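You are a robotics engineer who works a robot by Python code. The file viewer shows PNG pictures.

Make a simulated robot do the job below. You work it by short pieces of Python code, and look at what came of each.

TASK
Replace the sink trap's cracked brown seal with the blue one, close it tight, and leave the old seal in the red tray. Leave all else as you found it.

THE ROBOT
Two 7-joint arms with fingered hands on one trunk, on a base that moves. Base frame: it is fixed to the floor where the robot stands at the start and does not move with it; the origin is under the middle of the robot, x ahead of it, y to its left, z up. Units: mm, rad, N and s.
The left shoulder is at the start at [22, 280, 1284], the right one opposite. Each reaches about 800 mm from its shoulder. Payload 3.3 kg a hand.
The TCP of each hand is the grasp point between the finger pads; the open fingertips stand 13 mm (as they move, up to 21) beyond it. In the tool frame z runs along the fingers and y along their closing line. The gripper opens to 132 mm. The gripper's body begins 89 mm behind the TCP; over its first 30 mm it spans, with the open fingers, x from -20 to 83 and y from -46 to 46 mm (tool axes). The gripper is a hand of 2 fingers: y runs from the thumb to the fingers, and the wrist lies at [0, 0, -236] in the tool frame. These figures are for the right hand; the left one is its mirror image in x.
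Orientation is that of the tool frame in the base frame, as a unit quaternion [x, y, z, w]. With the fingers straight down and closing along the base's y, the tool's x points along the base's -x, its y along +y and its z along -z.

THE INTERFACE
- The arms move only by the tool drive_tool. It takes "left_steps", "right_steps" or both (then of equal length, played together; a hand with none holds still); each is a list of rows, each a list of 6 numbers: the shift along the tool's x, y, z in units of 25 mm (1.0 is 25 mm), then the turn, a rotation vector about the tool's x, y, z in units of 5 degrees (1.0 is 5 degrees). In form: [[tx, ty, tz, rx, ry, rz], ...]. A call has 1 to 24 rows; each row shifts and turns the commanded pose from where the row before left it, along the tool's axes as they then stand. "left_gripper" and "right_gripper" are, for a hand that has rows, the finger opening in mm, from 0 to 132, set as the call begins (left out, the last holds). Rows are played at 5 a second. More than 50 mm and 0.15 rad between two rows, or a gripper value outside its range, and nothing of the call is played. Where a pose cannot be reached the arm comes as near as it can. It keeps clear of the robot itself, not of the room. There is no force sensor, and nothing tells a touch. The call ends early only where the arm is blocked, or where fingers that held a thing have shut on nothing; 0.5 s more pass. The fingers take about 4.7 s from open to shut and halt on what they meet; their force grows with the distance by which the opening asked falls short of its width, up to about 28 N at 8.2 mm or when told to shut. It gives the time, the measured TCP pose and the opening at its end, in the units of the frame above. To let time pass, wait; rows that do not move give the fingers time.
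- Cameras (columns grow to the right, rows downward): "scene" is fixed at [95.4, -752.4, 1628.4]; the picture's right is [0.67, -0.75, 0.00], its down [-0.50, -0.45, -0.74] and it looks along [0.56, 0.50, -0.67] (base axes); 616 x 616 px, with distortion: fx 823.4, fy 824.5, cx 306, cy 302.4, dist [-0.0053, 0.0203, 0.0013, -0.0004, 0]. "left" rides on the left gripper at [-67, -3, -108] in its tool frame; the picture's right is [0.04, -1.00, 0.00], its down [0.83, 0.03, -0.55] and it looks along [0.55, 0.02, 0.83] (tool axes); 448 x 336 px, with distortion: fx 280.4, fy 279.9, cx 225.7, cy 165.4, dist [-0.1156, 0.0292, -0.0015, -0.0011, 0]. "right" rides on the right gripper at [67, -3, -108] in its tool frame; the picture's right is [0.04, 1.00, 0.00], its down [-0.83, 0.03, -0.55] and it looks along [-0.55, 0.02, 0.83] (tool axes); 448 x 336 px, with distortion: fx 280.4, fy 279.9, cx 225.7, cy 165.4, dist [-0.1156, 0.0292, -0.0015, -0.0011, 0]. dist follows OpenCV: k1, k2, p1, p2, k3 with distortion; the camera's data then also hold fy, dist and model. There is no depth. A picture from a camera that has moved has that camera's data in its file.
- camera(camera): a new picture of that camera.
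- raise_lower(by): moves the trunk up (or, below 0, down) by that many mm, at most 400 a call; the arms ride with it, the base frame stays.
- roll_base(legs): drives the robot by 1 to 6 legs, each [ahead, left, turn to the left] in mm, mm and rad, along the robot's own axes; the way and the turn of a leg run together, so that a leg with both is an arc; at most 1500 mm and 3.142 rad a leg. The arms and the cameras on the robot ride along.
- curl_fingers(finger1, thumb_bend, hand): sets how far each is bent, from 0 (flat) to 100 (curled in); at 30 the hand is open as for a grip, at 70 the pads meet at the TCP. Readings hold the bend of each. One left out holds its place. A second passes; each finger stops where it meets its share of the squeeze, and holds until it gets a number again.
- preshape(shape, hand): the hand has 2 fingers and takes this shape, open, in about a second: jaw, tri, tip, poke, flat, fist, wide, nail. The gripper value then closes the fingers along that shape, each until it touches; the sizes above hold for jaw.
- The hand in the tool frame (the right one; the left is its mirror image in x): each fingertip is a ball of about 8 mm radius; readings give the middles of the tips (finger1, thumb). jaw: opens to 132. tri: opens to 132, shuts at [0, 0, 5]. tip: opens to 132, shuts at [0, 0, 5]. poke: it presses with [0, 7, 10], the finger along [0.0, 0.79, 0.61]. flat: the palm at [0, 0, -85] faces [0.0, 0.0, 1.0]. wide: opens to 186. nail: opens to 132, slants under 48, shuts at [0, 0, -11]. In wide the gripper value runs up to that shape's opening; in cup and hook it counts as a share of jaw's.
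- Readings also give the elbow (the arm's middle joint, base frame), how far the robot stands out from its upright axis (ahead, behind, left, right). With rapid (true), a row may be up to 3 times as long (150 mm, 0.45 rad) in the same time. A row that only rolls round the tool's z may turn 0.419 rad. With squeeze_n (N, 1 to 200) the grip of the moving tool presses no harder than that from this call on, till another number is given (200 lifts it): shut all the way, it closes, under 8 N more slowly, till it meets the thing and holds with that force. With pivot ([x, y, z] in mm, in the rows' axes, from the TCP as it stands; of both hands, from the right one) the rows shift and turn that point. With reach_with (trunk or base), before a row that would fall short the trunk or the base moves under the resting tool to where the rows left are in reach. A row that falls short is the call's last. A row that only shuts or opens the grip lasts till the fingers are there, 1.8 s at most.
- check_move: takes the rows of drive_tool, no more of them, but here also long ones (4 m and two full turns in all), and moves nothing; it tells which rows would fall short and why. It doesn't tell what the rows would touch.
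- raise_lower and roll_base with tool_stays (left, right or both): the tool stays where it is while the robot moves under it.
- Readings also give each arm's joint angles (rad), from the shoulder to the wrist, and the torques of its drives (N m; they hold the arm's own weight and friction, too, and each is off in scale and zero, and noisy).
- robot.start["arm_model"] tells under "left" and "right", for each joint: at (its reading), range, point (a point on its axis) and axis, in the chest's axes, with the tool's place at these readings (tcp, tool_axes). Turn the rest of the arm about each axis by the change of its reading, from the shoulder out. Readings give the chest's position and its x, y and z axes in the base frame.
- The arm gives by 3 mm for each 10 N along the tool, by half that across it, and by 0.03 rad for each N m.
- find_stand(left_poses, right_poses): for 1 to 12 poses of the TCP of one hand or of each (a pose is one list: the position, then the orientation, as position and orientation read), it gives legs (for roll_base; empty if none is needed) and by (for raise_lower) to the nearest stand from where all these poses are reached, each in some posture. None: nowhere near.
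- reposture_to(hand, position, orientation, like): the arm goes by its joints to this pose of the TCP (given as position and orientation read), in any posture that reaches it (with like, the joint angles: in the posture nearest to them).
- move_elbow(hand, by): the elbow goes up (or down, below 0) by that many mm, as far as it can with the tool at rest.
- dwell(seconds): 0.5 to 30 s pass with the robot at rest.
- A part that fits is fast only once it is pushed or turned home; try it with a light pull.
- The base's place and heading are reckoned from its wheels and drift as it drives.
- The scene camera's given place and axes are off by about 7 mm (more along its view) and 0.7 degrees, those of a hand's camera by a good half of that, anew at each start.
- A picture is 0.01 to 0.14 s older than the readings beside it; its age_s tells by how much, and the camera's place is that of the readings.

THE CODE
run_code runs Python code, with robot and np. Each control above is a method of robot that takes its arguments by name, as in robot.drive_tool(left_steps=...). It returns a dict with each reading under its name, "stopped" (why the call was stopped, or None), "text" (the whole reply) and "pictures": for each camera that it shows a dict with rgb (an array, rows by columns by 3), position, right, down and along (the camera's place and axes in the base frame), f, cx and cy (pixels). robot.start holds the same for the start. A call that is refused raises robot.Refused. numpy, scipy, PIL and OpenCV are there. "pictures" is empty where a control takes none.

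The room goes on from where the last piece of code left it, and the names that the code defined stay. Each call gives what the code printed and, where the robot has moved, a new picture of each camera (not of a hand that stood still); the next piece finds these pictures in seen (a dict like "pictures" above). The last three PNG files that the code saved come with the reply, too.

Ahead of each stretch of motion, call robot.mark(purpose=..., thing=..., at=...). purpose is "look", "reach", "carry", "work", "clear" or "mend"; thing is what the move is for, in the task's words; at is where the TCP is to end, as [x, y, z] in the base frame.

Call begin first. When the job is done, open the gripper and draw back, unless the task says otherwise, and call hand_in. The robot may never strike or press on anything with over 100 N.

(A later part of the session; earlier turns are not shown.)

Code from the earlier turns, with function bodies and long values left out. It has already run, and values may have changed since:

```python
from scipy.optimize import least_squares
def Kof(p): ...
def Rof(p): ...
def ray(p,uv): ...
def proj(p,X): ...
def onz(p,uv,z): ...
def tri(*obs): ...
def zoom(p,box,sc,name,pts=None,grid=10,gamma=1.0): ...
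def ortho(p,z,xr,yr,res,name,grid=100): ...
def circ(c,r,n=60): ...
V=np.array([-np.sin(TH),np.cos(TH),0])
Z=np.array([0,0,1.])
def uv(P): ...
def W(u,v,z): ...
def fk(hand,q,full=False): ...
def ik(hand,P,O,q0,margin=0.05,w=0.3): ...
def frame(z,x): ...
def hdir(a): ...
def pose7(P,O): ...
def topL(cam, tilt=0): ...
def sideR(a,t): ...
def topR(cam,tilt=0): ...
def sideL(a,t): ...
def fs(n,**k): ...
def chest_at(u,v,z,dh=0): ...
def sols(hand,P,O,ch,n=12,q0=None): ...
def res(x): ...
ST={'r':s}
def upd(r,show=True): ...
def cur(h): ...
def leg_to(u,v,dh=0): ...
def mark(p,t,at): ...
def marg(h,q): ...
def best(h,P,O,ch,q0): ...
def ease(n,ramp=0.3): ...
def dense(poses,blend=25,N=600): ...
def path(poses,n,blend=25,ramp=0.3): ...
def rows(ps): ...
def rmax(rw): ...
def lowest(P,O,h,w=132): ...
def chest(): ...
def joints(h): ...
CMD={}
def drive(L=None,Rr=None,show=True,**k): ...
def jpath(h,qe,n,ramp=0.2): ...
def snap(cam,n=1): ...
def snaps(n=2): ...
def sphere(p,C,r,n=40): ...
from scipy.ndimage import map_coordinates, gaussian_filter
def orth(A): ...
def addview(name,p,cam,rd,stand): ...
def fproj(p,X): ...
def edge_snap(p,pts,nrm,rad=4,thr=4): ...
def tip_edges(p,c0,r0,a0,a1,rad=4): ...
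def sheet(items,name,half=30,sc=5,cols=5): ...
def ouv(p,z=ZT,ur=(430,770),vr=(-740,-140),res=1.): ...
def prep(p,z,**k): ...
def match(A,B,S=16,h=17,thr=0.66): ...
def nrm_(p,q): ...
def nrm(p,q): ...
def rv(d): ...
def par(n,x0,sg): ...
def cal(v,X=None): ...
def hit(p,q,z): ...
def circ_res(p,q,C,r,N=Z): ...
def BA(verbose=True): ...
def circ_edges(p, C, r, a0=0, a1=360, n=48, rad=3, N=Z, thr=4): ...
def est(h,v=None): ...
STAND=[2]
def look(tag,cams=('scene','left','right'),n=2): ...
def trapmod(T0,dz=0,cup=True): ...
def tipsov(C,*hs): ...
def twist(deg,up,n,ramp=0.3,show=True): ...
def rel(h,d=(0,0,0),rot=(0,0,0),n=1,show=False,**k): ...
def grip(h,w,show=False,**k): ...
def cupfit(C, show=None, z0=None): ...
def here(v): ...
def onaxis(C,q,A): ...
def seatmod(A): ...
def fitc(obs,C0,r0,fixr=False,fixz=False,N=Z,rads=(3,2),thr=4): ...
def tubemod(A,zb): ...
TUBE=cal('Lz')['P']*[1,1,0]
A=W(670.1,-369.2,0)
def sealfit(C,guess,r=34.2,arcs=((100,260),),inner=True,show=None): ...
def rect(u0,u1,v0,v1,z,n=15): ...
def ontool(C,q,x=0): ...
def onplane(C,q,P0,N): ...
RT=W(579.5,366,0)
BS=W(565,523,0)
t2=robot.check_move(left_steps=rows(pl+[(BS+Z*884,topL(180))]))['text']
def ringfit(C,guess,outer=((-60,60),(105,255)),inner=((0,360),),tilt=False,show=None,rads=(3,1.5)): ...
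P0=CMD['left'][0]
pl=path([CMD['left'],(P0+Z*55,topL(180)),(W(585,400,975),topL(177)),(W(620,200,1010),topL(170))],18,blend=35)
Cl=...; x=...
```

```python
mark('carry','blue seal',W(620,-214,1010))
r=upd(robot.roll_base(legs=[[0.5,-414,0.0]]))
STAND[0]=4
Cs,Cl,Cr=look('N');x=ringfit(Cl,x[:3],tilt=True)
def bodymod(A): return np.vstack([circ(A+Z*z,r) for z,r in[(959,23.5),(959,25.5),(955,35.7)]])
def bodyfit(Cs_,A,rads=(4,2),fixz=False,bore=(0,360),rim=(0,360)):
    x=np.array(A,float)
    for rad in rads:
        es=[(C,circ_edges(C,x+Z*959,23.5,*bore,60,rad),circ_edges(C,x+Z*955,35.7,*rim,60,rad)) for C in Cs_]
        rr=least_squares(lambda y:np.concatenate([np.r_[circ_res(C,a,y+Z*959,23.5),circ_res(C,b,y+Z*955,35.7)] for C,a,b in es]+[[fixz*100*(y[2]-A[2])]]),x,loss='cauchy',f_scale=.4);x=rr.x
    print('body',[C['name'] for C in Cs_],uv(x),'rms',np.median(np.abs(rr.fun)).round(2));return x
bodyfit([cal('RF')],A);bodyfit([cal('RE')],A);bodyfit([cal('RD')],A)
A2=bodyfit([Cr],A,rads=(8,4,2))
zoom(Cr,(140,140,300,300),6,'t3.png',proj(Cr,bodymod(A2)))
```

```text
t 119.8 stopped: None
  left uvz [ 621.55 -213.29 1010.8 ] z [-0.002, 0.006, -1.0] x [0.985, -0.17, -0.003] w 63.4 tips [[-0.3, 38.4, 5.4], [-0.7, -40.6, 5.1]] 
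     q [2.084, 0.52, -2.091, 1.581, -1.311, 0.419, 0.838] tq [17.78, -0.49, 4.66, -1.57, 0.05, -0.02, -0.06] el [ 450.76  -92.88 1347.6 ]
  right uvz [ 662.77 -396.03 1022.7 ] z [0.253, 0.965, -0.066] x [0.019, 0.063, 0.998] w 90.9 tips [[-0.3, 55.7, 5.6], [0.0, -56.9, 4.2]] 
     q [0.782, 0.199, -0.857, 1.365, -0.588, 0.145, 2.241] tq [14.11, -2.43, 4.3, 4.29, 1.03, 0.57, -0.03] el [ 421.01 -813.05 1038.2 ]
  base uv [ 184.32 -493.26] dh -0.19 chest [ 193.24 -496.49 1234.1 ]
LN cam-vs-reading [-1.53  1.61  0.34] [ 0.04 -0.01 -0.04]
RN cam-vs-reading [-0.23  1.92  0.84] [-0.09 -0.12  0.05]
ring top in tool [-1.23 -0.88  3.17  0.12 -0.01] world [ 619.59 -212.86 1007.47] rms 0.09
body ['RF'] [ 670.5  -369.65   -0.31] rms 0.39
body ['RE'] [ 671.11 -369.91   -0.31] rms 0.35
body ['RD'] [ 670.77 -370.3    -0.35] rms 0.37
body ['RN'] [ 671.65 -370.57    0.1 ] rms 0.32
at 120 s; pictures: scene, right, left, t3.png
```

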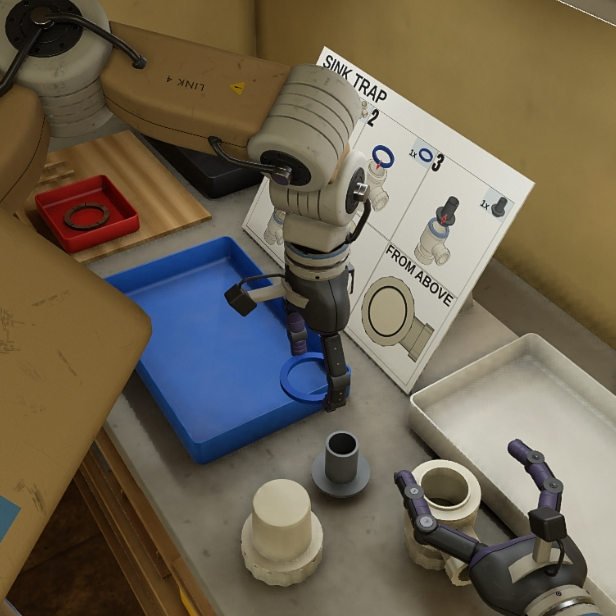

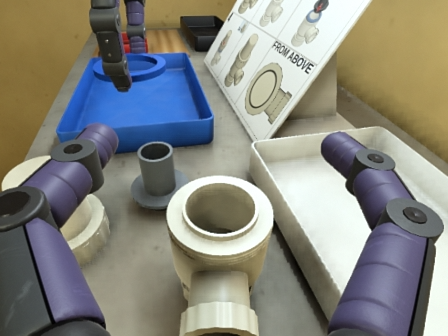

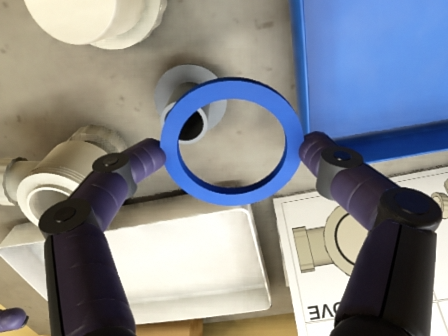

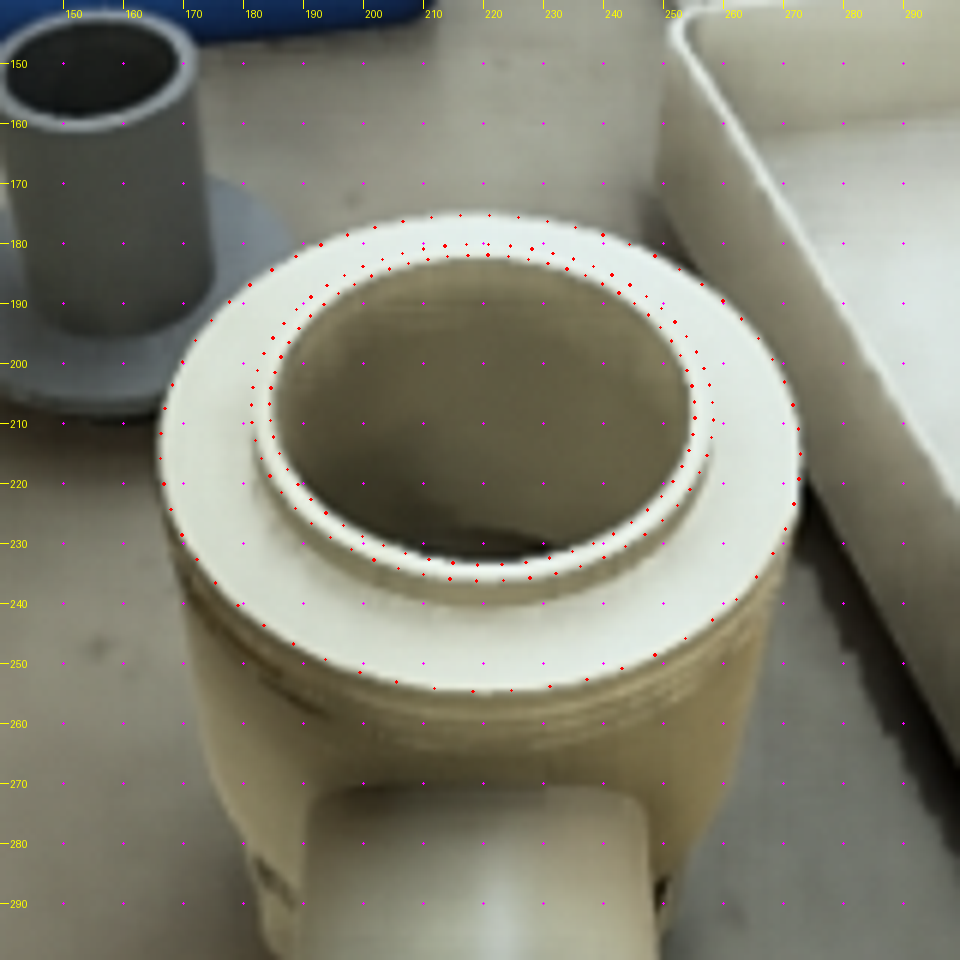

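```python
A=W(671.4,-370.2,0);OR=sideR(76,4);PHOLD=A+Z*919-OR[:,2]*4.5
xr=np.array([-1.25,-0.88,3.1]);OL=topL(165)
pr=path([here('RN'),(PHOLD+Z*30-hdir(76)*8,OR),(PHOLD,OR)],10);pr=pr+[pr[-1]]*5
Pl=A-OL@(xr*[1,1,0])
pl=path([here('LN'),(Pl+Z*1005+V*15,OL),(Pl+Z*980,OL)],12,blend=20);pl=[pl[0]]*3+pl
print(robot.check_move(left_steps=rows(pl),right_steps=rows(pr))['text'][:100])
mark('carry','blue seal',pl[-1][0])
r=drive(L=pl,Rr=pr,right_gripper=86)
Cs,Cl,Cr=look('O');x=ringfit(Cl,xr,tilt=True)
A2=bodyfit([Cr],A,bore=(40,320),rim=(25,335));print('in right tool',Cr['O'].T@(A2+Z*919-Cr['P']))
zoom(Cr,(100,0,340,160),5,'t3.png',proj(Cr,bodymod(A2)));zoom(Cl,(130,40,330,230),5,'t2.png',proj(Cl,bodymod(A2)))
```

```text
every row is in reach
left fingertips at the last pose, as now bent (base frame): [[535.0, -563.0, 9
t 123.2 stopped: None
  left uvz [ 672.76 -369.69  978.9 ] z [0.004, -0.0, -1.0] x [0.966, -0.258, 0.004] w 63.4 tips [[-0.3, 38.4, 5.4], [-0.7, -40.6, 5.1]] 
     q [1.934, -0.063, -2.178, 1.007, -1.206, 0.614, 0.822] tq [20.41, 1.81, 3.54, -1.98, 0.1, -0.09, -0.01] el [ 487.88 -255.8  1313.8 ]
  right uvz [ 671.39 -371.92  920.2 ] z [0.245, 0.967, -0.07] x [0.021, 0.067, 0.998] w 83.5 tips [[0.2, 51.3, 5.0], [0.4, -51.7, 5.4]] 
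     q [0.791, 0.028, -0.993, 0.831, -0.501, 0.473, 2.005] tq [13.95, -2.7, 3.45, 3.99, 0.66, 0.74, -0.04] el [ 420.29 -758.73 1035.5 ]
  base uv [ 184.37 -489.94] dh -0.19 chest [ 194.27 -493.73 1233.7 ]
LO cam-vs-reading [-0.2   0.44 -2.54] [ 0.04  0.07 -0.14]
RO cam-vs-reading [-1.43  1.66 -0.21] [ 0.09 -0.   -0.04]
ring top in tool [-1.44 -0.85  2.82 -0.05 -0.11] world [ 671.44 -368.69  977.34] rms 0.08
body ['RO'] [ 672.31 -367.99    0.4 ] rms 0.35
in right tool [ 0.2  -0.89  4.19]
at 123 s; pictures: scene, right, left, t3.png, t2.png
```

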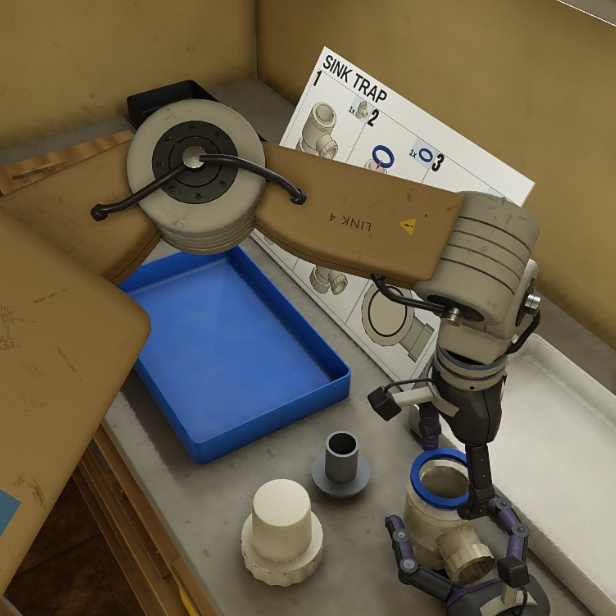

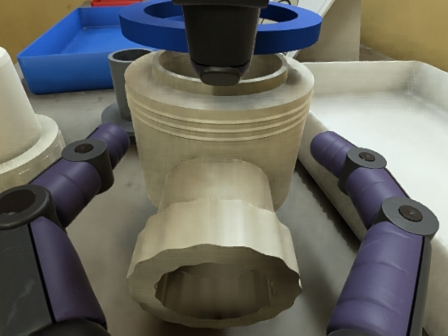

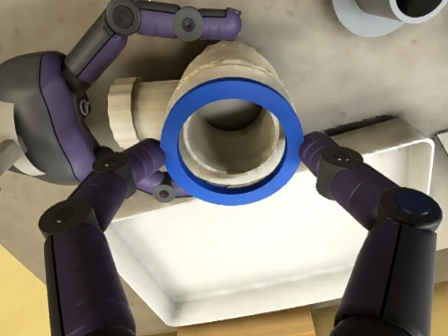

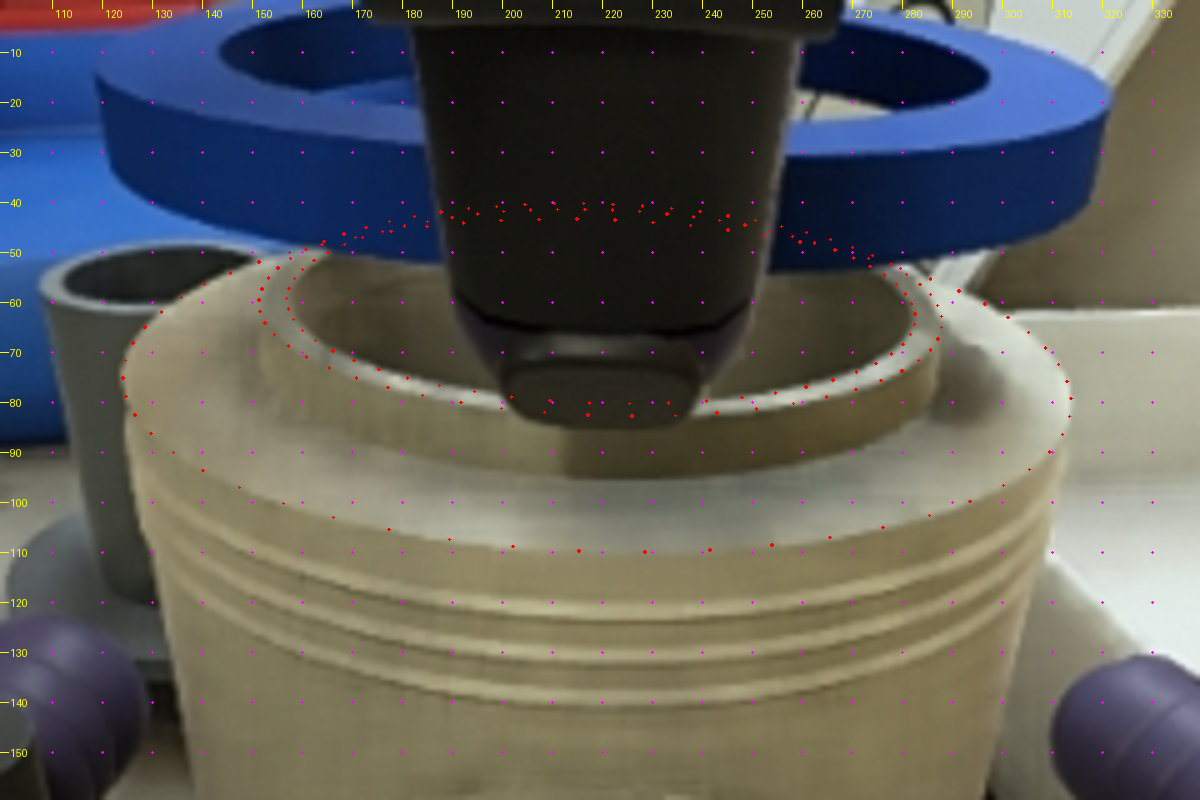

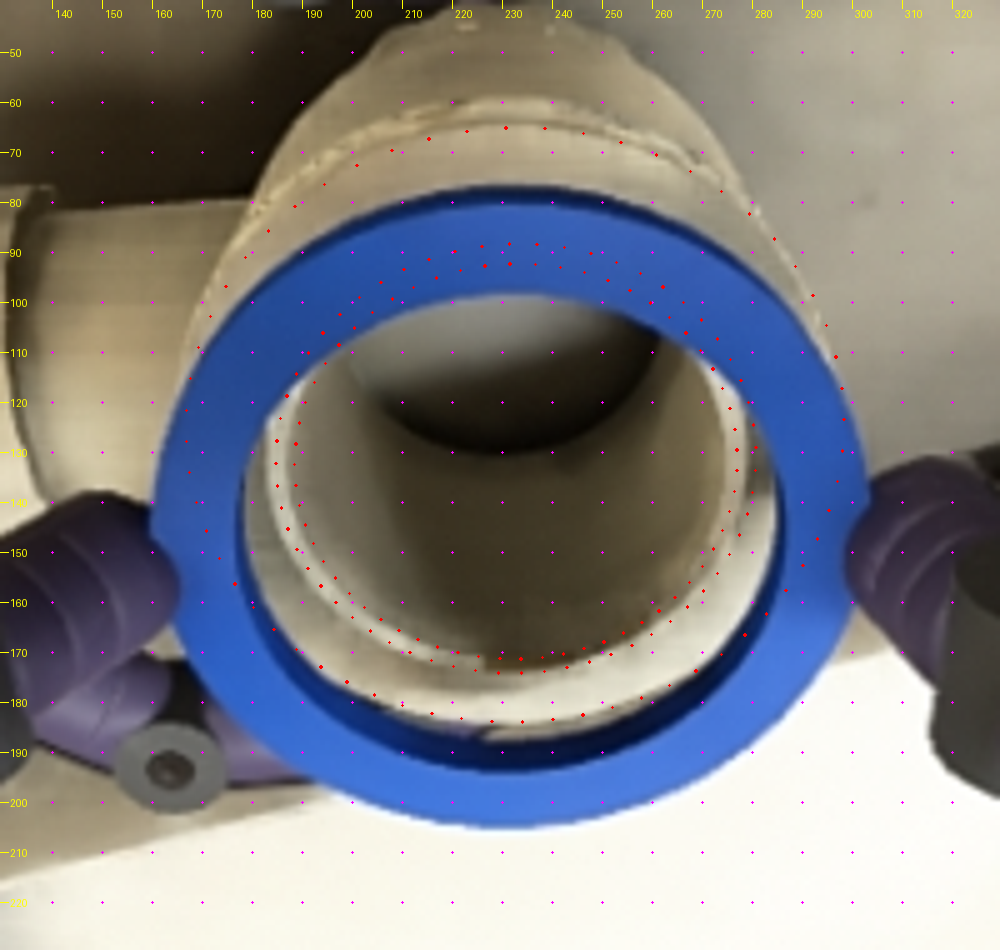

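```python
mark('reach','sink trap body',PHOLD)
grip('right',0)
def ringR(C,c0,rads=(5,3,2)):
    x=np.array(c0,float)
    for rad in rads:
        eo=np.vstack([circ_edges(C,x,34.2,a0,a1,25,rad) for a0,a1 in((25,115),(245,335))]);eb=np.vstack([circ_edges(C,x-6*Z,34.2,a0,a1,15,rad) for a0,a1 in((25,65),(295,335))])
        rr=least_squares(lambda y:np.r_[circ_res(C,eo,y,34.2),circ_res(C,eb,y-6*Z,34.2)],x,loss='cauchy',f_scale=.4);x=rr.x
    print('ringR',uv(x),'rms',np.median(np.abs(rr.fun)).round(2));return x
def offsets(tag,A,bore=(65,295),rim=(140,220)):
    global Cs,Cl,Cr,xr
    Cs,Cl,Cr=look(tag,n=3);xr=ringfit(Cl,xr,tilt=True)[:3];rl=Cl['P']+Cl['O']@xr
    bR=bodyfit([Cr],A,bore=(40,320),rim=(25,335));rR=ringR(Cr,rl)
    g=np.r_[bR[:2],rl[2]-(rR[2]-bR[2])]
    bL=bodyfit([Cl],g,bore=bore,rim=rim,fixz=True,rads=(3,2,1.5))
    dR=Cl['O'].T@(bR+Z*961-rR);dL=Cl['O'].T@(bL+Z*961-rl);print('to go (tool): by R',dR,' by L',dL)
    zoom(Cr,(100,0,340,160),5,'t3.png',proj(Cr,np.vstack([bodymod(bR),circ(rR,34.2)])));zoom(Cl,(130,40,330,230),5,'t2.png',proj(Cl,bodymod(bL)))
    return dR,dL,bR
dR,dL,A2=offsets('P',A)
```

```text
grip right None 64.1 [[0.2, 38.4, 4.7], [-0.3, -43.5, 3.8]] [ 671.21 -371.66  920.2 ] t 124.7
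LP cam-vs-reading [-0.24  0.41 -2.49] [ 0.01  0.   -0.13]
RP cam-vs-reading [-1.53  1.71 -0.16] [ 0.11 -0.   -0.04]
ring top in tool [-1.46 -0.86  2.78 -0.05 -0.08] world [ 671.43 -368.34  977.56] rms 0.08
body ['RP'] [ 670.65 -372.03    1.41] rms 0.23
ringR [ 672.24 -368.17  976.53] rms 0.24
body ['LP'] [ 671.26 -371.31    2.44] rms 0.37
to go (tool): by R [-0.63  4.17 14.11]  by L [ 0.52  2.94 14.12]
at 125 s; pictures: scene, right, t3.png, t2.png
```

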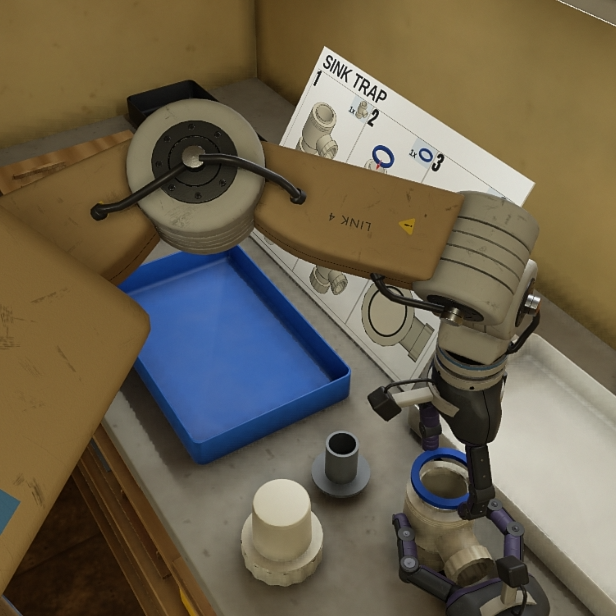

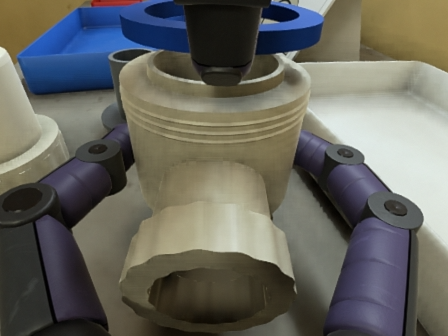

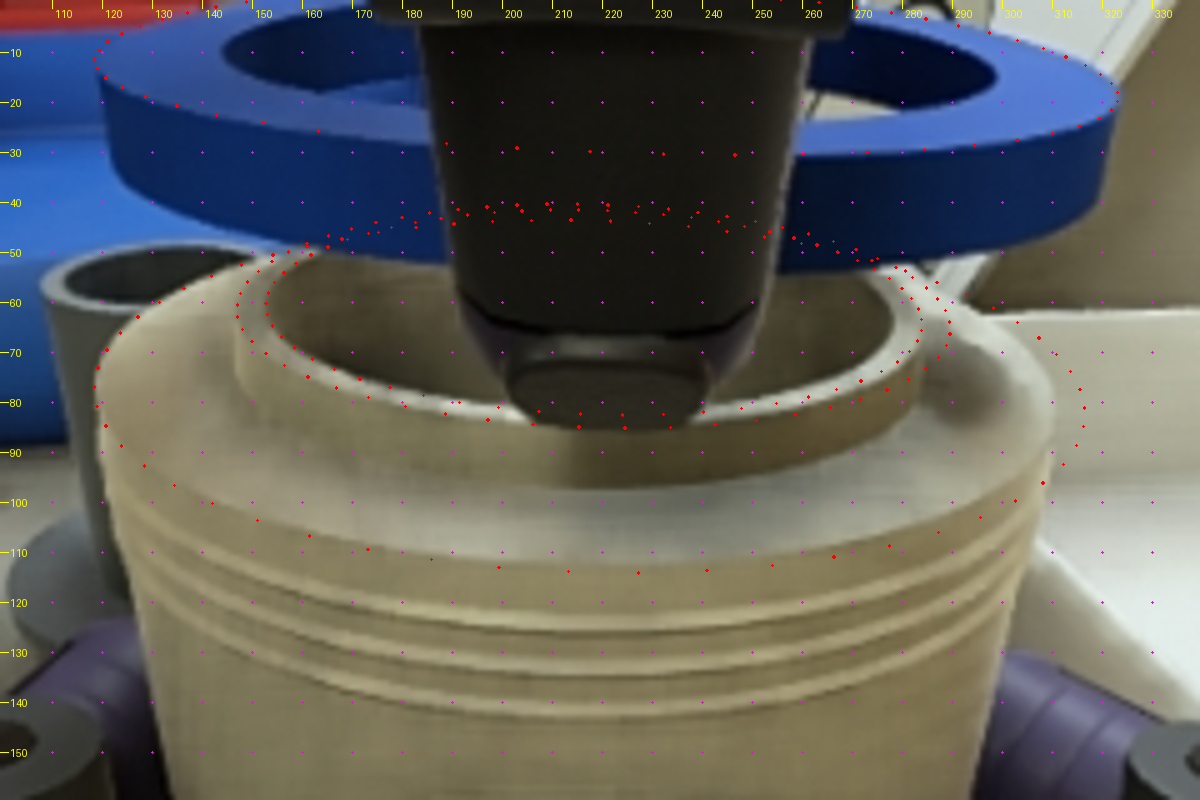

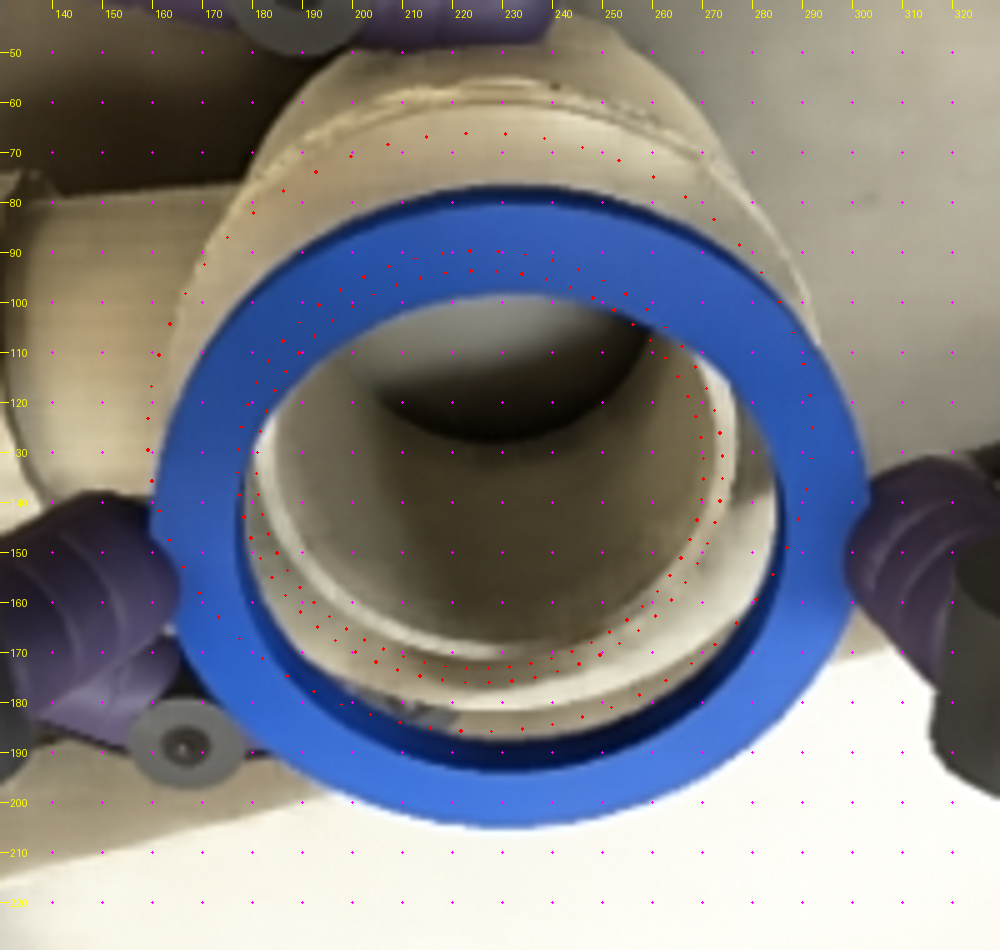

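```python
def score(C,x,bore,rim):
    g=C.setdefault('_g',None)
    if g is None:
        a=gaussian_filter(C['rgb'].astype(float).mean(2),1.0);g=C['_g']=(np.gradient(a,axis=1),np.gradient(a,axis=0))
    tot=0
    for z_,r_,(a0,a1) in((959,23.5,bore),(955,35.7,rim)):
        c0=x+Z*z_;F=frame(Z,C['position']-c0);a=np.radians(np.linspace(a0,a1,60));e=np.outer(np.cos(a),F[:,0])+np.outer(np.sin(a),F[:,1])
        q=fproj(C,c0+r_*e);t=fproj(C,c0+r_*e+.1*np.cross(Z,e))-q;t/=np.linalg.norm(t,axis=1,keepdims=True)
        gx,gy=[map_coordinates(k,[q[:,1],q[:,0]],order=1) for k in g];tot+=np.minimum(np.abs(gx*t[:,1]-gy*t[:,0]),8).sum()
    return tot
def bodysearch(C,A,bore,rim,zs=(-1.5,-.75,0,.75,1.5)):
    return max((A+W(a,b,c_) for a in np.arange(-4,4.1,.5) for b in np.arange(-4,4.1,.5) for c_ in zs),key=lambda x:score(C,x,bore,rim))
def offsets(tag,A,bore=(65,295),rim=(140,220)):
    global Cs,Cl,Cr,xr
    Cs,Cl,Cr=look(tag,n=3);xr=ringfit(Cl,xr,tilt=True)[:3];rl=Cl['P']+Cl['O']@xr
    bR=bodyfit([Cr],bodysearch(Cr,A,(40,320),(25,335)),bore=(40,320),rim=(25,335),rads=(2.5,2));rR=ringR(Cr,rl)
    g=bodysearch(Cl,np.r_[bR[:2],rl[2]-(rR[2]-bR[2])],bore,rim,(0,))
    bL=bodyfit([Cl],g,bore=bore,rim=rim,fixz=True,rads=(2,1.5))
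    dR=Cl['O'].T@(bR+Z*961-rR);dL=Cl['O'].T@(bL+Z*961-rl);print('to go (tool): by R',dR,' by L',dL)
    zoom(Cr,(100,0,340,160),5,'t3.png',proj(Cr,np.vstack([bodymod(bR),circ(rR,34.2)])));zoom(Cl,(130,40,330,230),5,'t2.png',proj(Cl,bodymod(bL)))
    return dR,dL,bR
dR,dL,A2=offsets('P',A)
```

```text
LP cam-vs-reading [-0.24  0.41 -2.49] [ 0.01  0.   -0.13]
RP cam-vs-reading [-1.53  1.71 -0.16] [ 0.11 -0.   -0.04]
ring top in tool [-1.47 -0.86  2.77 -0.08 -0.1 ] world [ 671.42 -368.33  977.57] rms 0.08
body ['RP'] [ 670.28 -368.7     0.34] rms 0.45
ringR [ 672.25 -368.15  976.52] rms 0.25
body ['LP'] [ 669.36 -369.12    1.38] rms 0.25
to go (tool): by R [-1.85  1.07 15.17]  by L [-1.88  1.32 15.17]
at 125 s; pictures: t3.png, t2.png
```

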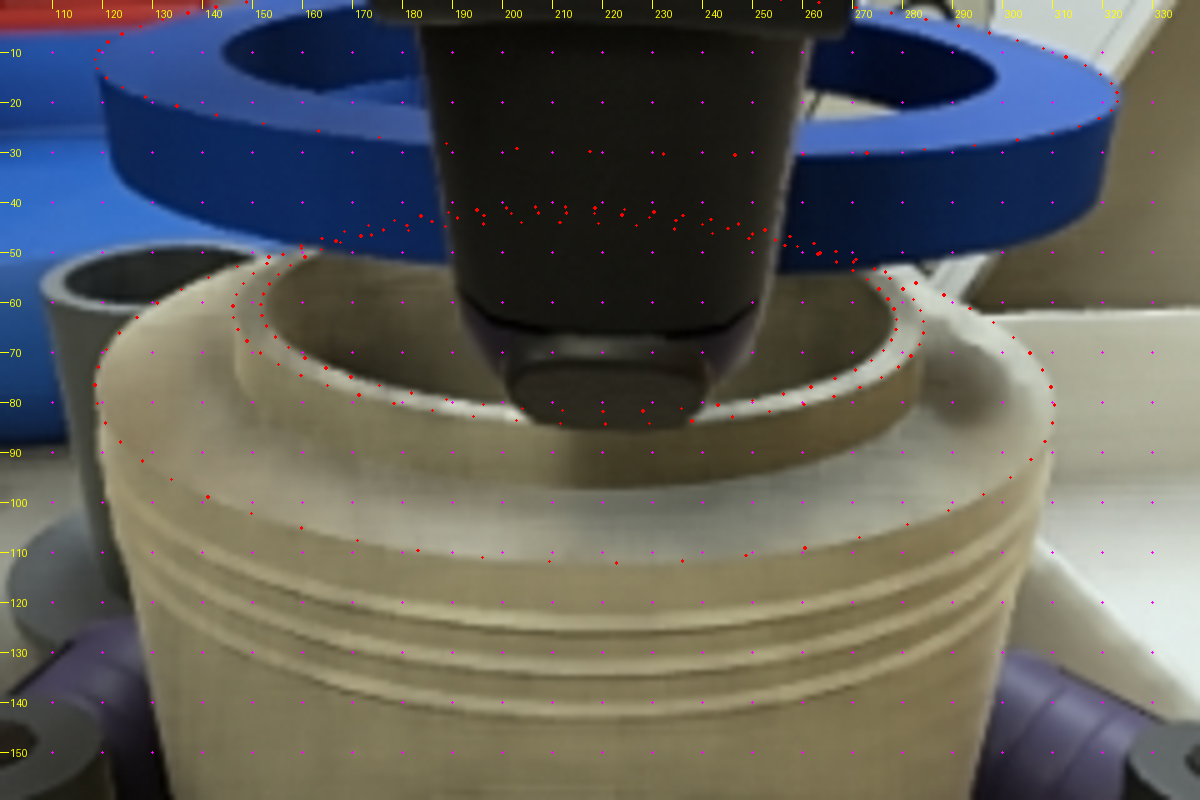

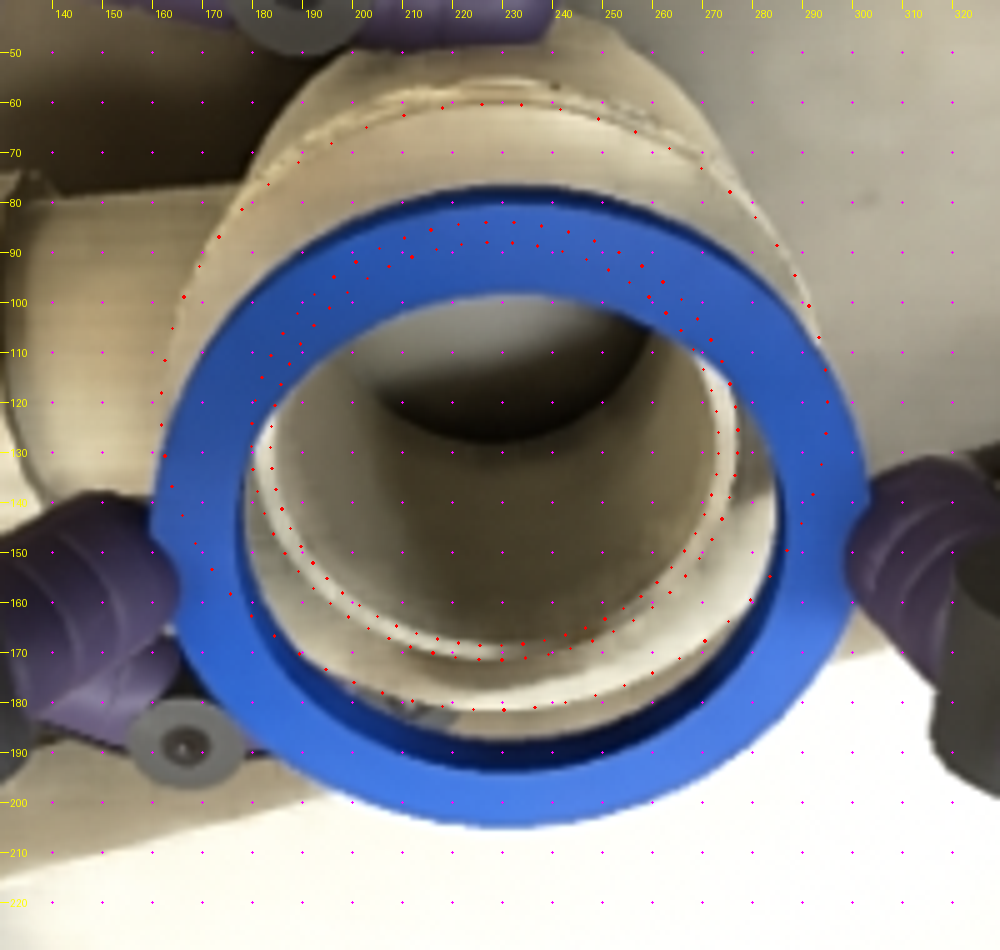

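```python
A=A2*[1,1,0]
mark('carry','blue seal',A+Z*964)
rel('left',(-1.86,1.3,9.5),n=3)
dR,dL,A2=offsets('Q',A,bore=(60,300),rim=(-35,35))
```

```text
LQ cam-vs-reading [-0.97  0.52 -1.6 ] [ 0.12  0.04 -0.08]
RQ cam-vs-reading [-1.52  1.61 -0.12] [-0.01 -0.03  0.07]
ring top in tool [-1.45 -0.88  2.8  -0.11 -0.14] world [ 669.17 -368.48  967.7 ] rms 0.1
body ['RQ'] [ 670.28 -369.98   -2.55] rms 0.48
ringR [ 669.8  -368.64  968.08] rms 0.22
body ['LQ'] [ 673.31 -369.71   -2.93] rms 0.19
to go (tool): by R [0.77 1.19 9.63]  by L [4.27 0.15 9.65]
at 126 s; pictures: scene, left, t3.png, t2.png
```

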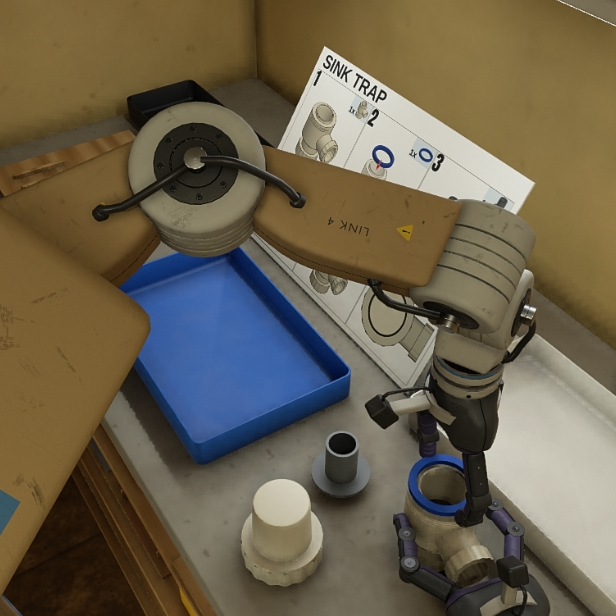

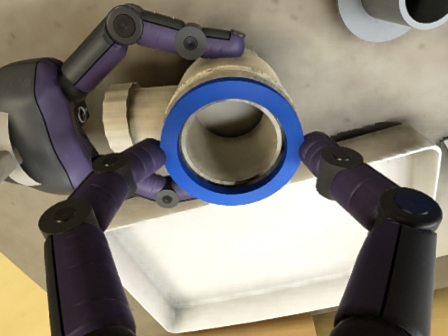

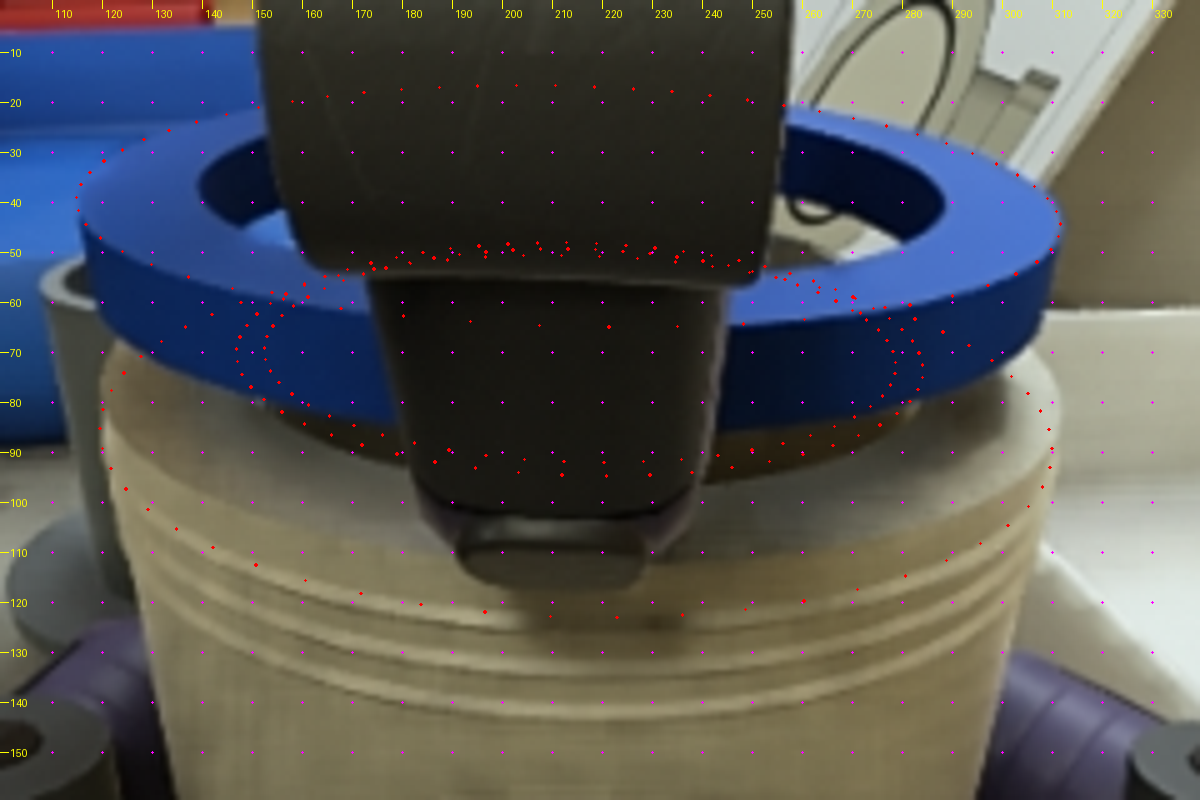

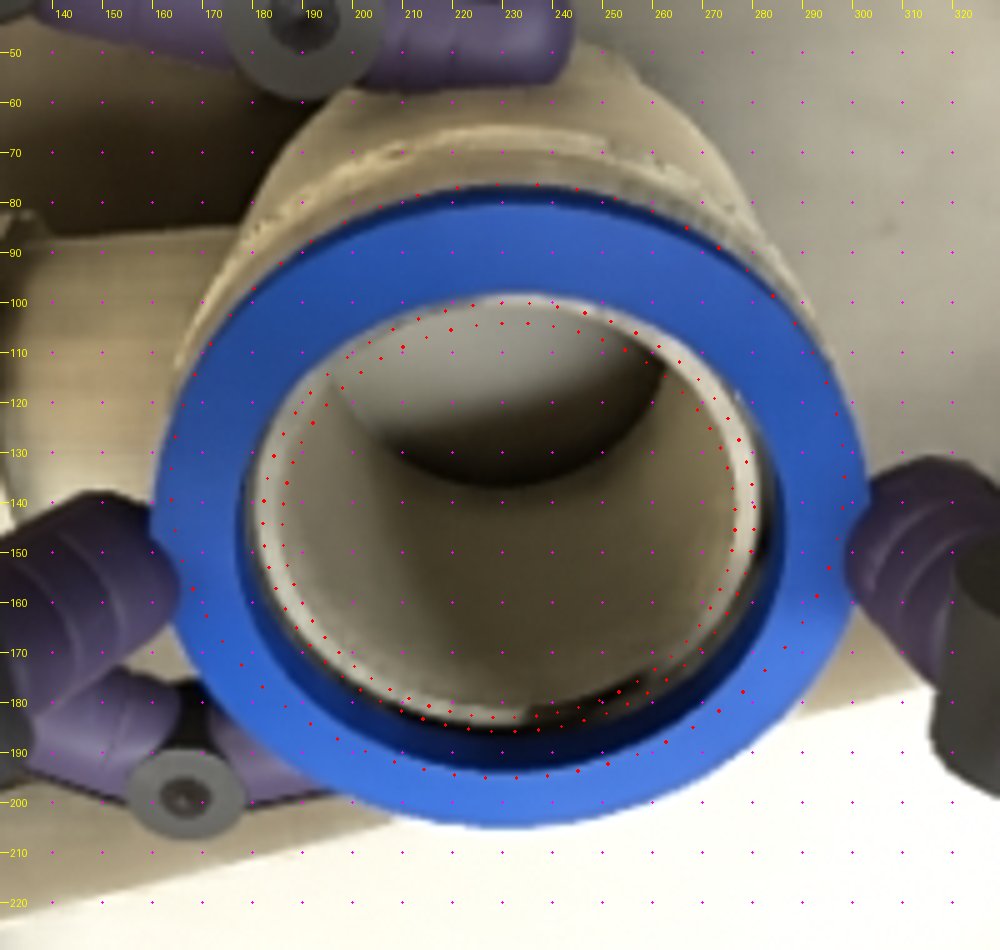

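```python
bR=W(670.28,-368.7,0.34);rl=Cl['P']+Cl['O']@xr;rR=ringR(Cr,rl);dR=Cl['O'].T@(bR+Z*961-rR)
cb,rb,_=fitc([(Cl,-130,130)],rl+(bR+Z*959-rR),23.5,fixz=True,rads=(2,1.5))
dL=Cl['O'].T@(cb+2*Z-rl);print(dR,dL)
if np.abs(dR-dL).max()<0.8:
    rel('left',((dR[0]+dL[0])/2,dL[1],1.5),n=1);rel('left',(0,0,dR[2]-1.5-0.5),n=3,show=True)
    Cs,Cl,Cr=look('R',n=3);xr2=ringfit(Cl,xr,tilt=True);rR=ringR(Cr,bR+Z*962);print(Cl['O'].T@(bR+Z*961-rR))
    zoom(Cr,(100,0,340,160),5,'t3.png');zoom(Cl,(130,40,330,230),5,'t2.png')
```

```text
ringR [ 669.8  -368.64  968.08] rms 0.22
fit [ 669.47 -368.65  958.96] r 23.47 rms 0.53 [40]
[ 0.45 -0.05  6.74] [0.3  0.1  6.74]
t 126.9 stopped: None
  left uvz [ 669.49 -369.84  964.5 ] z [0.006, -0.0, -1.0] x [0.966, -0.258, 0.006] w 63.4 tips [[-0.3, 38.4, 5.4], [-0.7, -40.6, 5.1]] 
     q [1.904, -0.051, -2.166, 1.03, -1.19, 0.571, 0.84] tq [19.13, 1.96, 3.16, -1.78, 0.03, -0.19, -0.06] el [ 488.58 -250.65 1309.4 ]
  right uvz [ 671.39 -371.92  920.2 ] z [0.243, 0.968, -0.07] x [0.019, 0.067, 0.998] w 64.0 tips [[0.2, 38.4, 4.7], [-0.3, -43.5, 3.8]] 
     q [0.791, 0.028, -0.993, 0.831, -0.501, 0.473, 2.005] tq [14.21, -2.76, 3.51, 4.02, 0.72, 0.78, -0.03] el [ 420.29 -758.73 1035.5 ]
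  base uv [ 184.37 -489.94] dh -0.19 chest [ 194.18 -493.76 1233.7 ]
LR cam-vs-reading [0.75 0.33 0.08] [-0.02  0.03  0.04]
RR cam-vs-reading [-1.43  1.62 -0.13] [-0.02 -0.03  0.07]
ring top in tool [-1.44 -0.89  2.79 -0.21 -0.02] world [ 668.67 -368.86  961.66] rms 0.11
ringR [ 669.87 -368.87  962.57] rms 0.19
[ 0.35 -0.27  1.23]
at 127 s; pictures: scene, left, t3.png, t2.png
```

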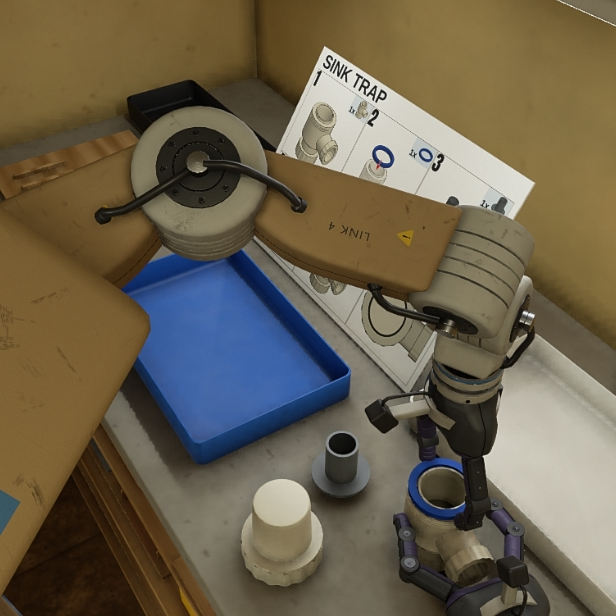

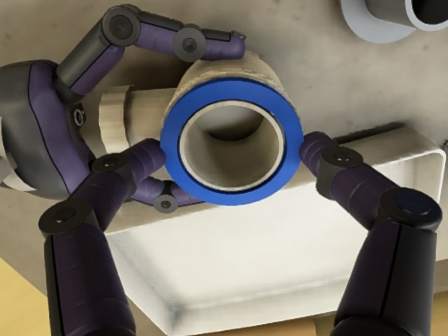

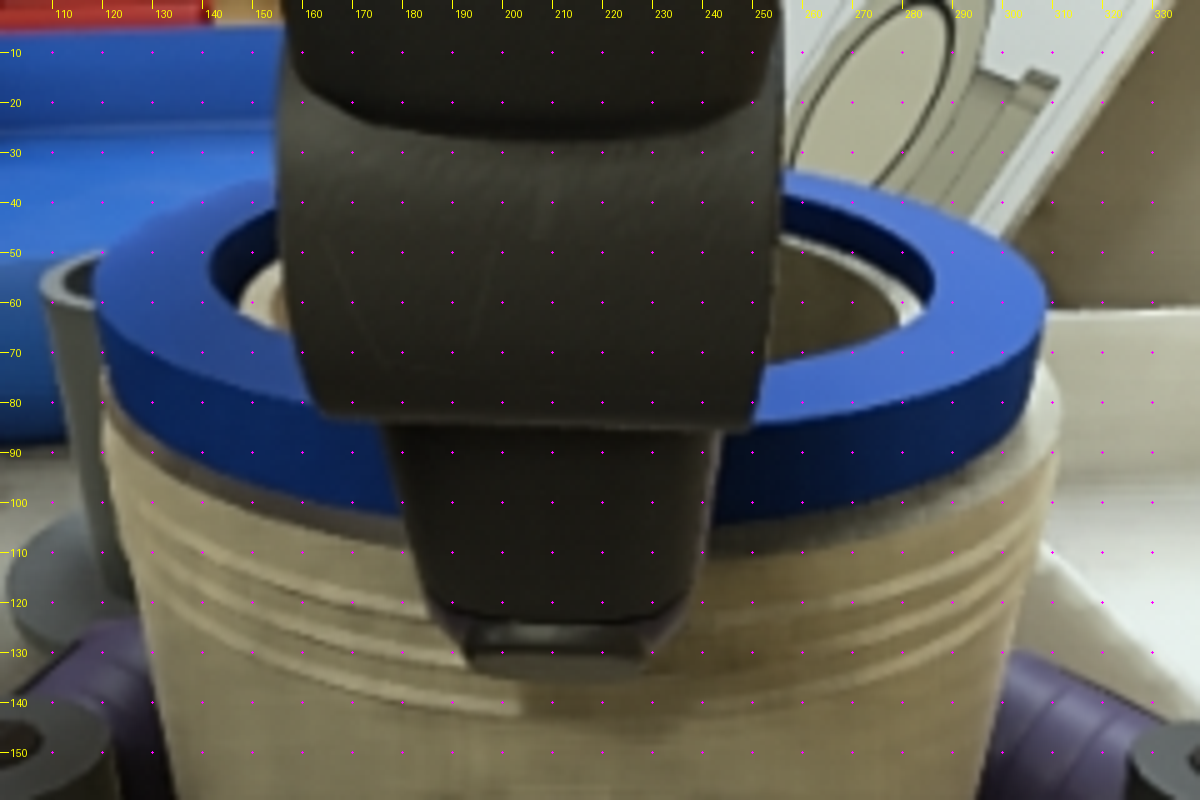

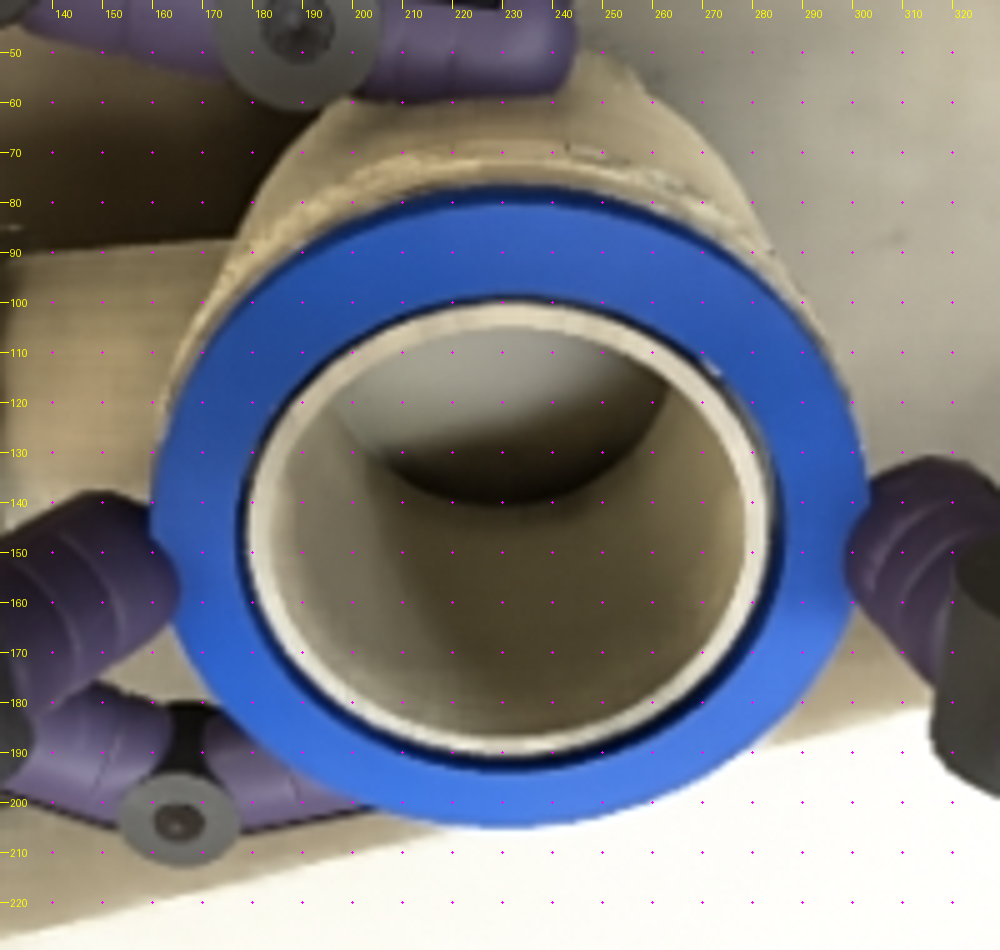

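```python
rel('left',(0.3,0,1.3),n=1)
mark('clear','blue seal',A+Z*1000)
grip('left',78)
P0=CMD['left'][0]
TB=TUBE+W(0.3,-0.5,0)
pl=path([CMD['left'],(P0+Z*42,OL),(TB+Z*995+W(8,-25,0),OL),(TB+Z*945,OL)],12,blend=22)
mark('reach','inner tube',pl[-1][0]);r=drive(L=pl)
Cs,Cl,Cr=look('S',n=3);rR=ringR(Cr,bR+Z*961);print(bR+Z*961-rR)
ct,_,_=fitc([(Cl,0,360)],TB+Z*927,15,fixr=True,rads=(5,3,2));cf,_,_=fitc([(Cl,-125,125)],ct-46*Z,33.2,fixr=True)
print('in tool',Cl['O'].T@(ct-Cl['P']),Cl['O'].T@(cf-Cl['P']))
zoom(Cr,(100,0,340,160),5,'t3.png');zoom(Cs,(380,420,520,560),6,'t.png')
```

```text
grip left None 78.6 [[0.1, 46.8, 4.9], [-0.2, -48.7, 4.5]] [ 669.6  -371.05  962.  ] t 128.4
t 131.8 stopped: None
  left uvz [ 632.95 -247.    945.5 ] z [0.002, -0.002, -1.0] x [0.966, -0.258, 0.002] w 78.8 tips [[0.1, 46.8, 4.9], [-0.7, -47.2, 5.4]] 
     q [1.923, 0.41, -2.107, 1.511, -1.189, 0.325, 0.824] tq [19.41, -0.74, 4.83, -1.46, 0.0, 0.01, -0.04] el [ 475.77 -121.32 1311.1 ]
  right uvz [ 671.45 -371.39  920.1 ] z [0.244, 0.967, -0.071] x [0.02, 0.068, 0.997] w 64.0 tips [[0.2, 38.4, 4.7], [-0.3, -43.5, 3.8]] 
     q [0.791, 0.028, -0.993, 0.829, -0.501, 0.473, 2.005] tq [13.96, -3.06, 3.22, 3.92, 0.58, 0.66, -0.04] el [ 420.29 -758.73 1035.5 ]
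  base uv [ 184.37 -489.94] dh -0.19 chest [ 192.79 -491.64 1232.8 ]
LS cam-vs-reading [-0.32  0.92 -0.73] [ 0.08 -0.03 -0.06]
RS cam-vs-reading [-2.69  0.66 -1.94] [0.02 0.02 0.08]
ringR [ 669.39 -369.51  960.7 ] rms 0.14
[1.06 0.55 0.64]
fit [ 634.62 -250.32  926.93] r 15.0 rms 0.09 [60]
fit [ 633.96 -250.18  879.5 ] r 33.2 rms 0.15 [60]
in tool [ 2.59  2.31 18.94] [ 1.81  2.31 66.37]
at 132 s; pictures: scene, left, t3.png, t.png
```

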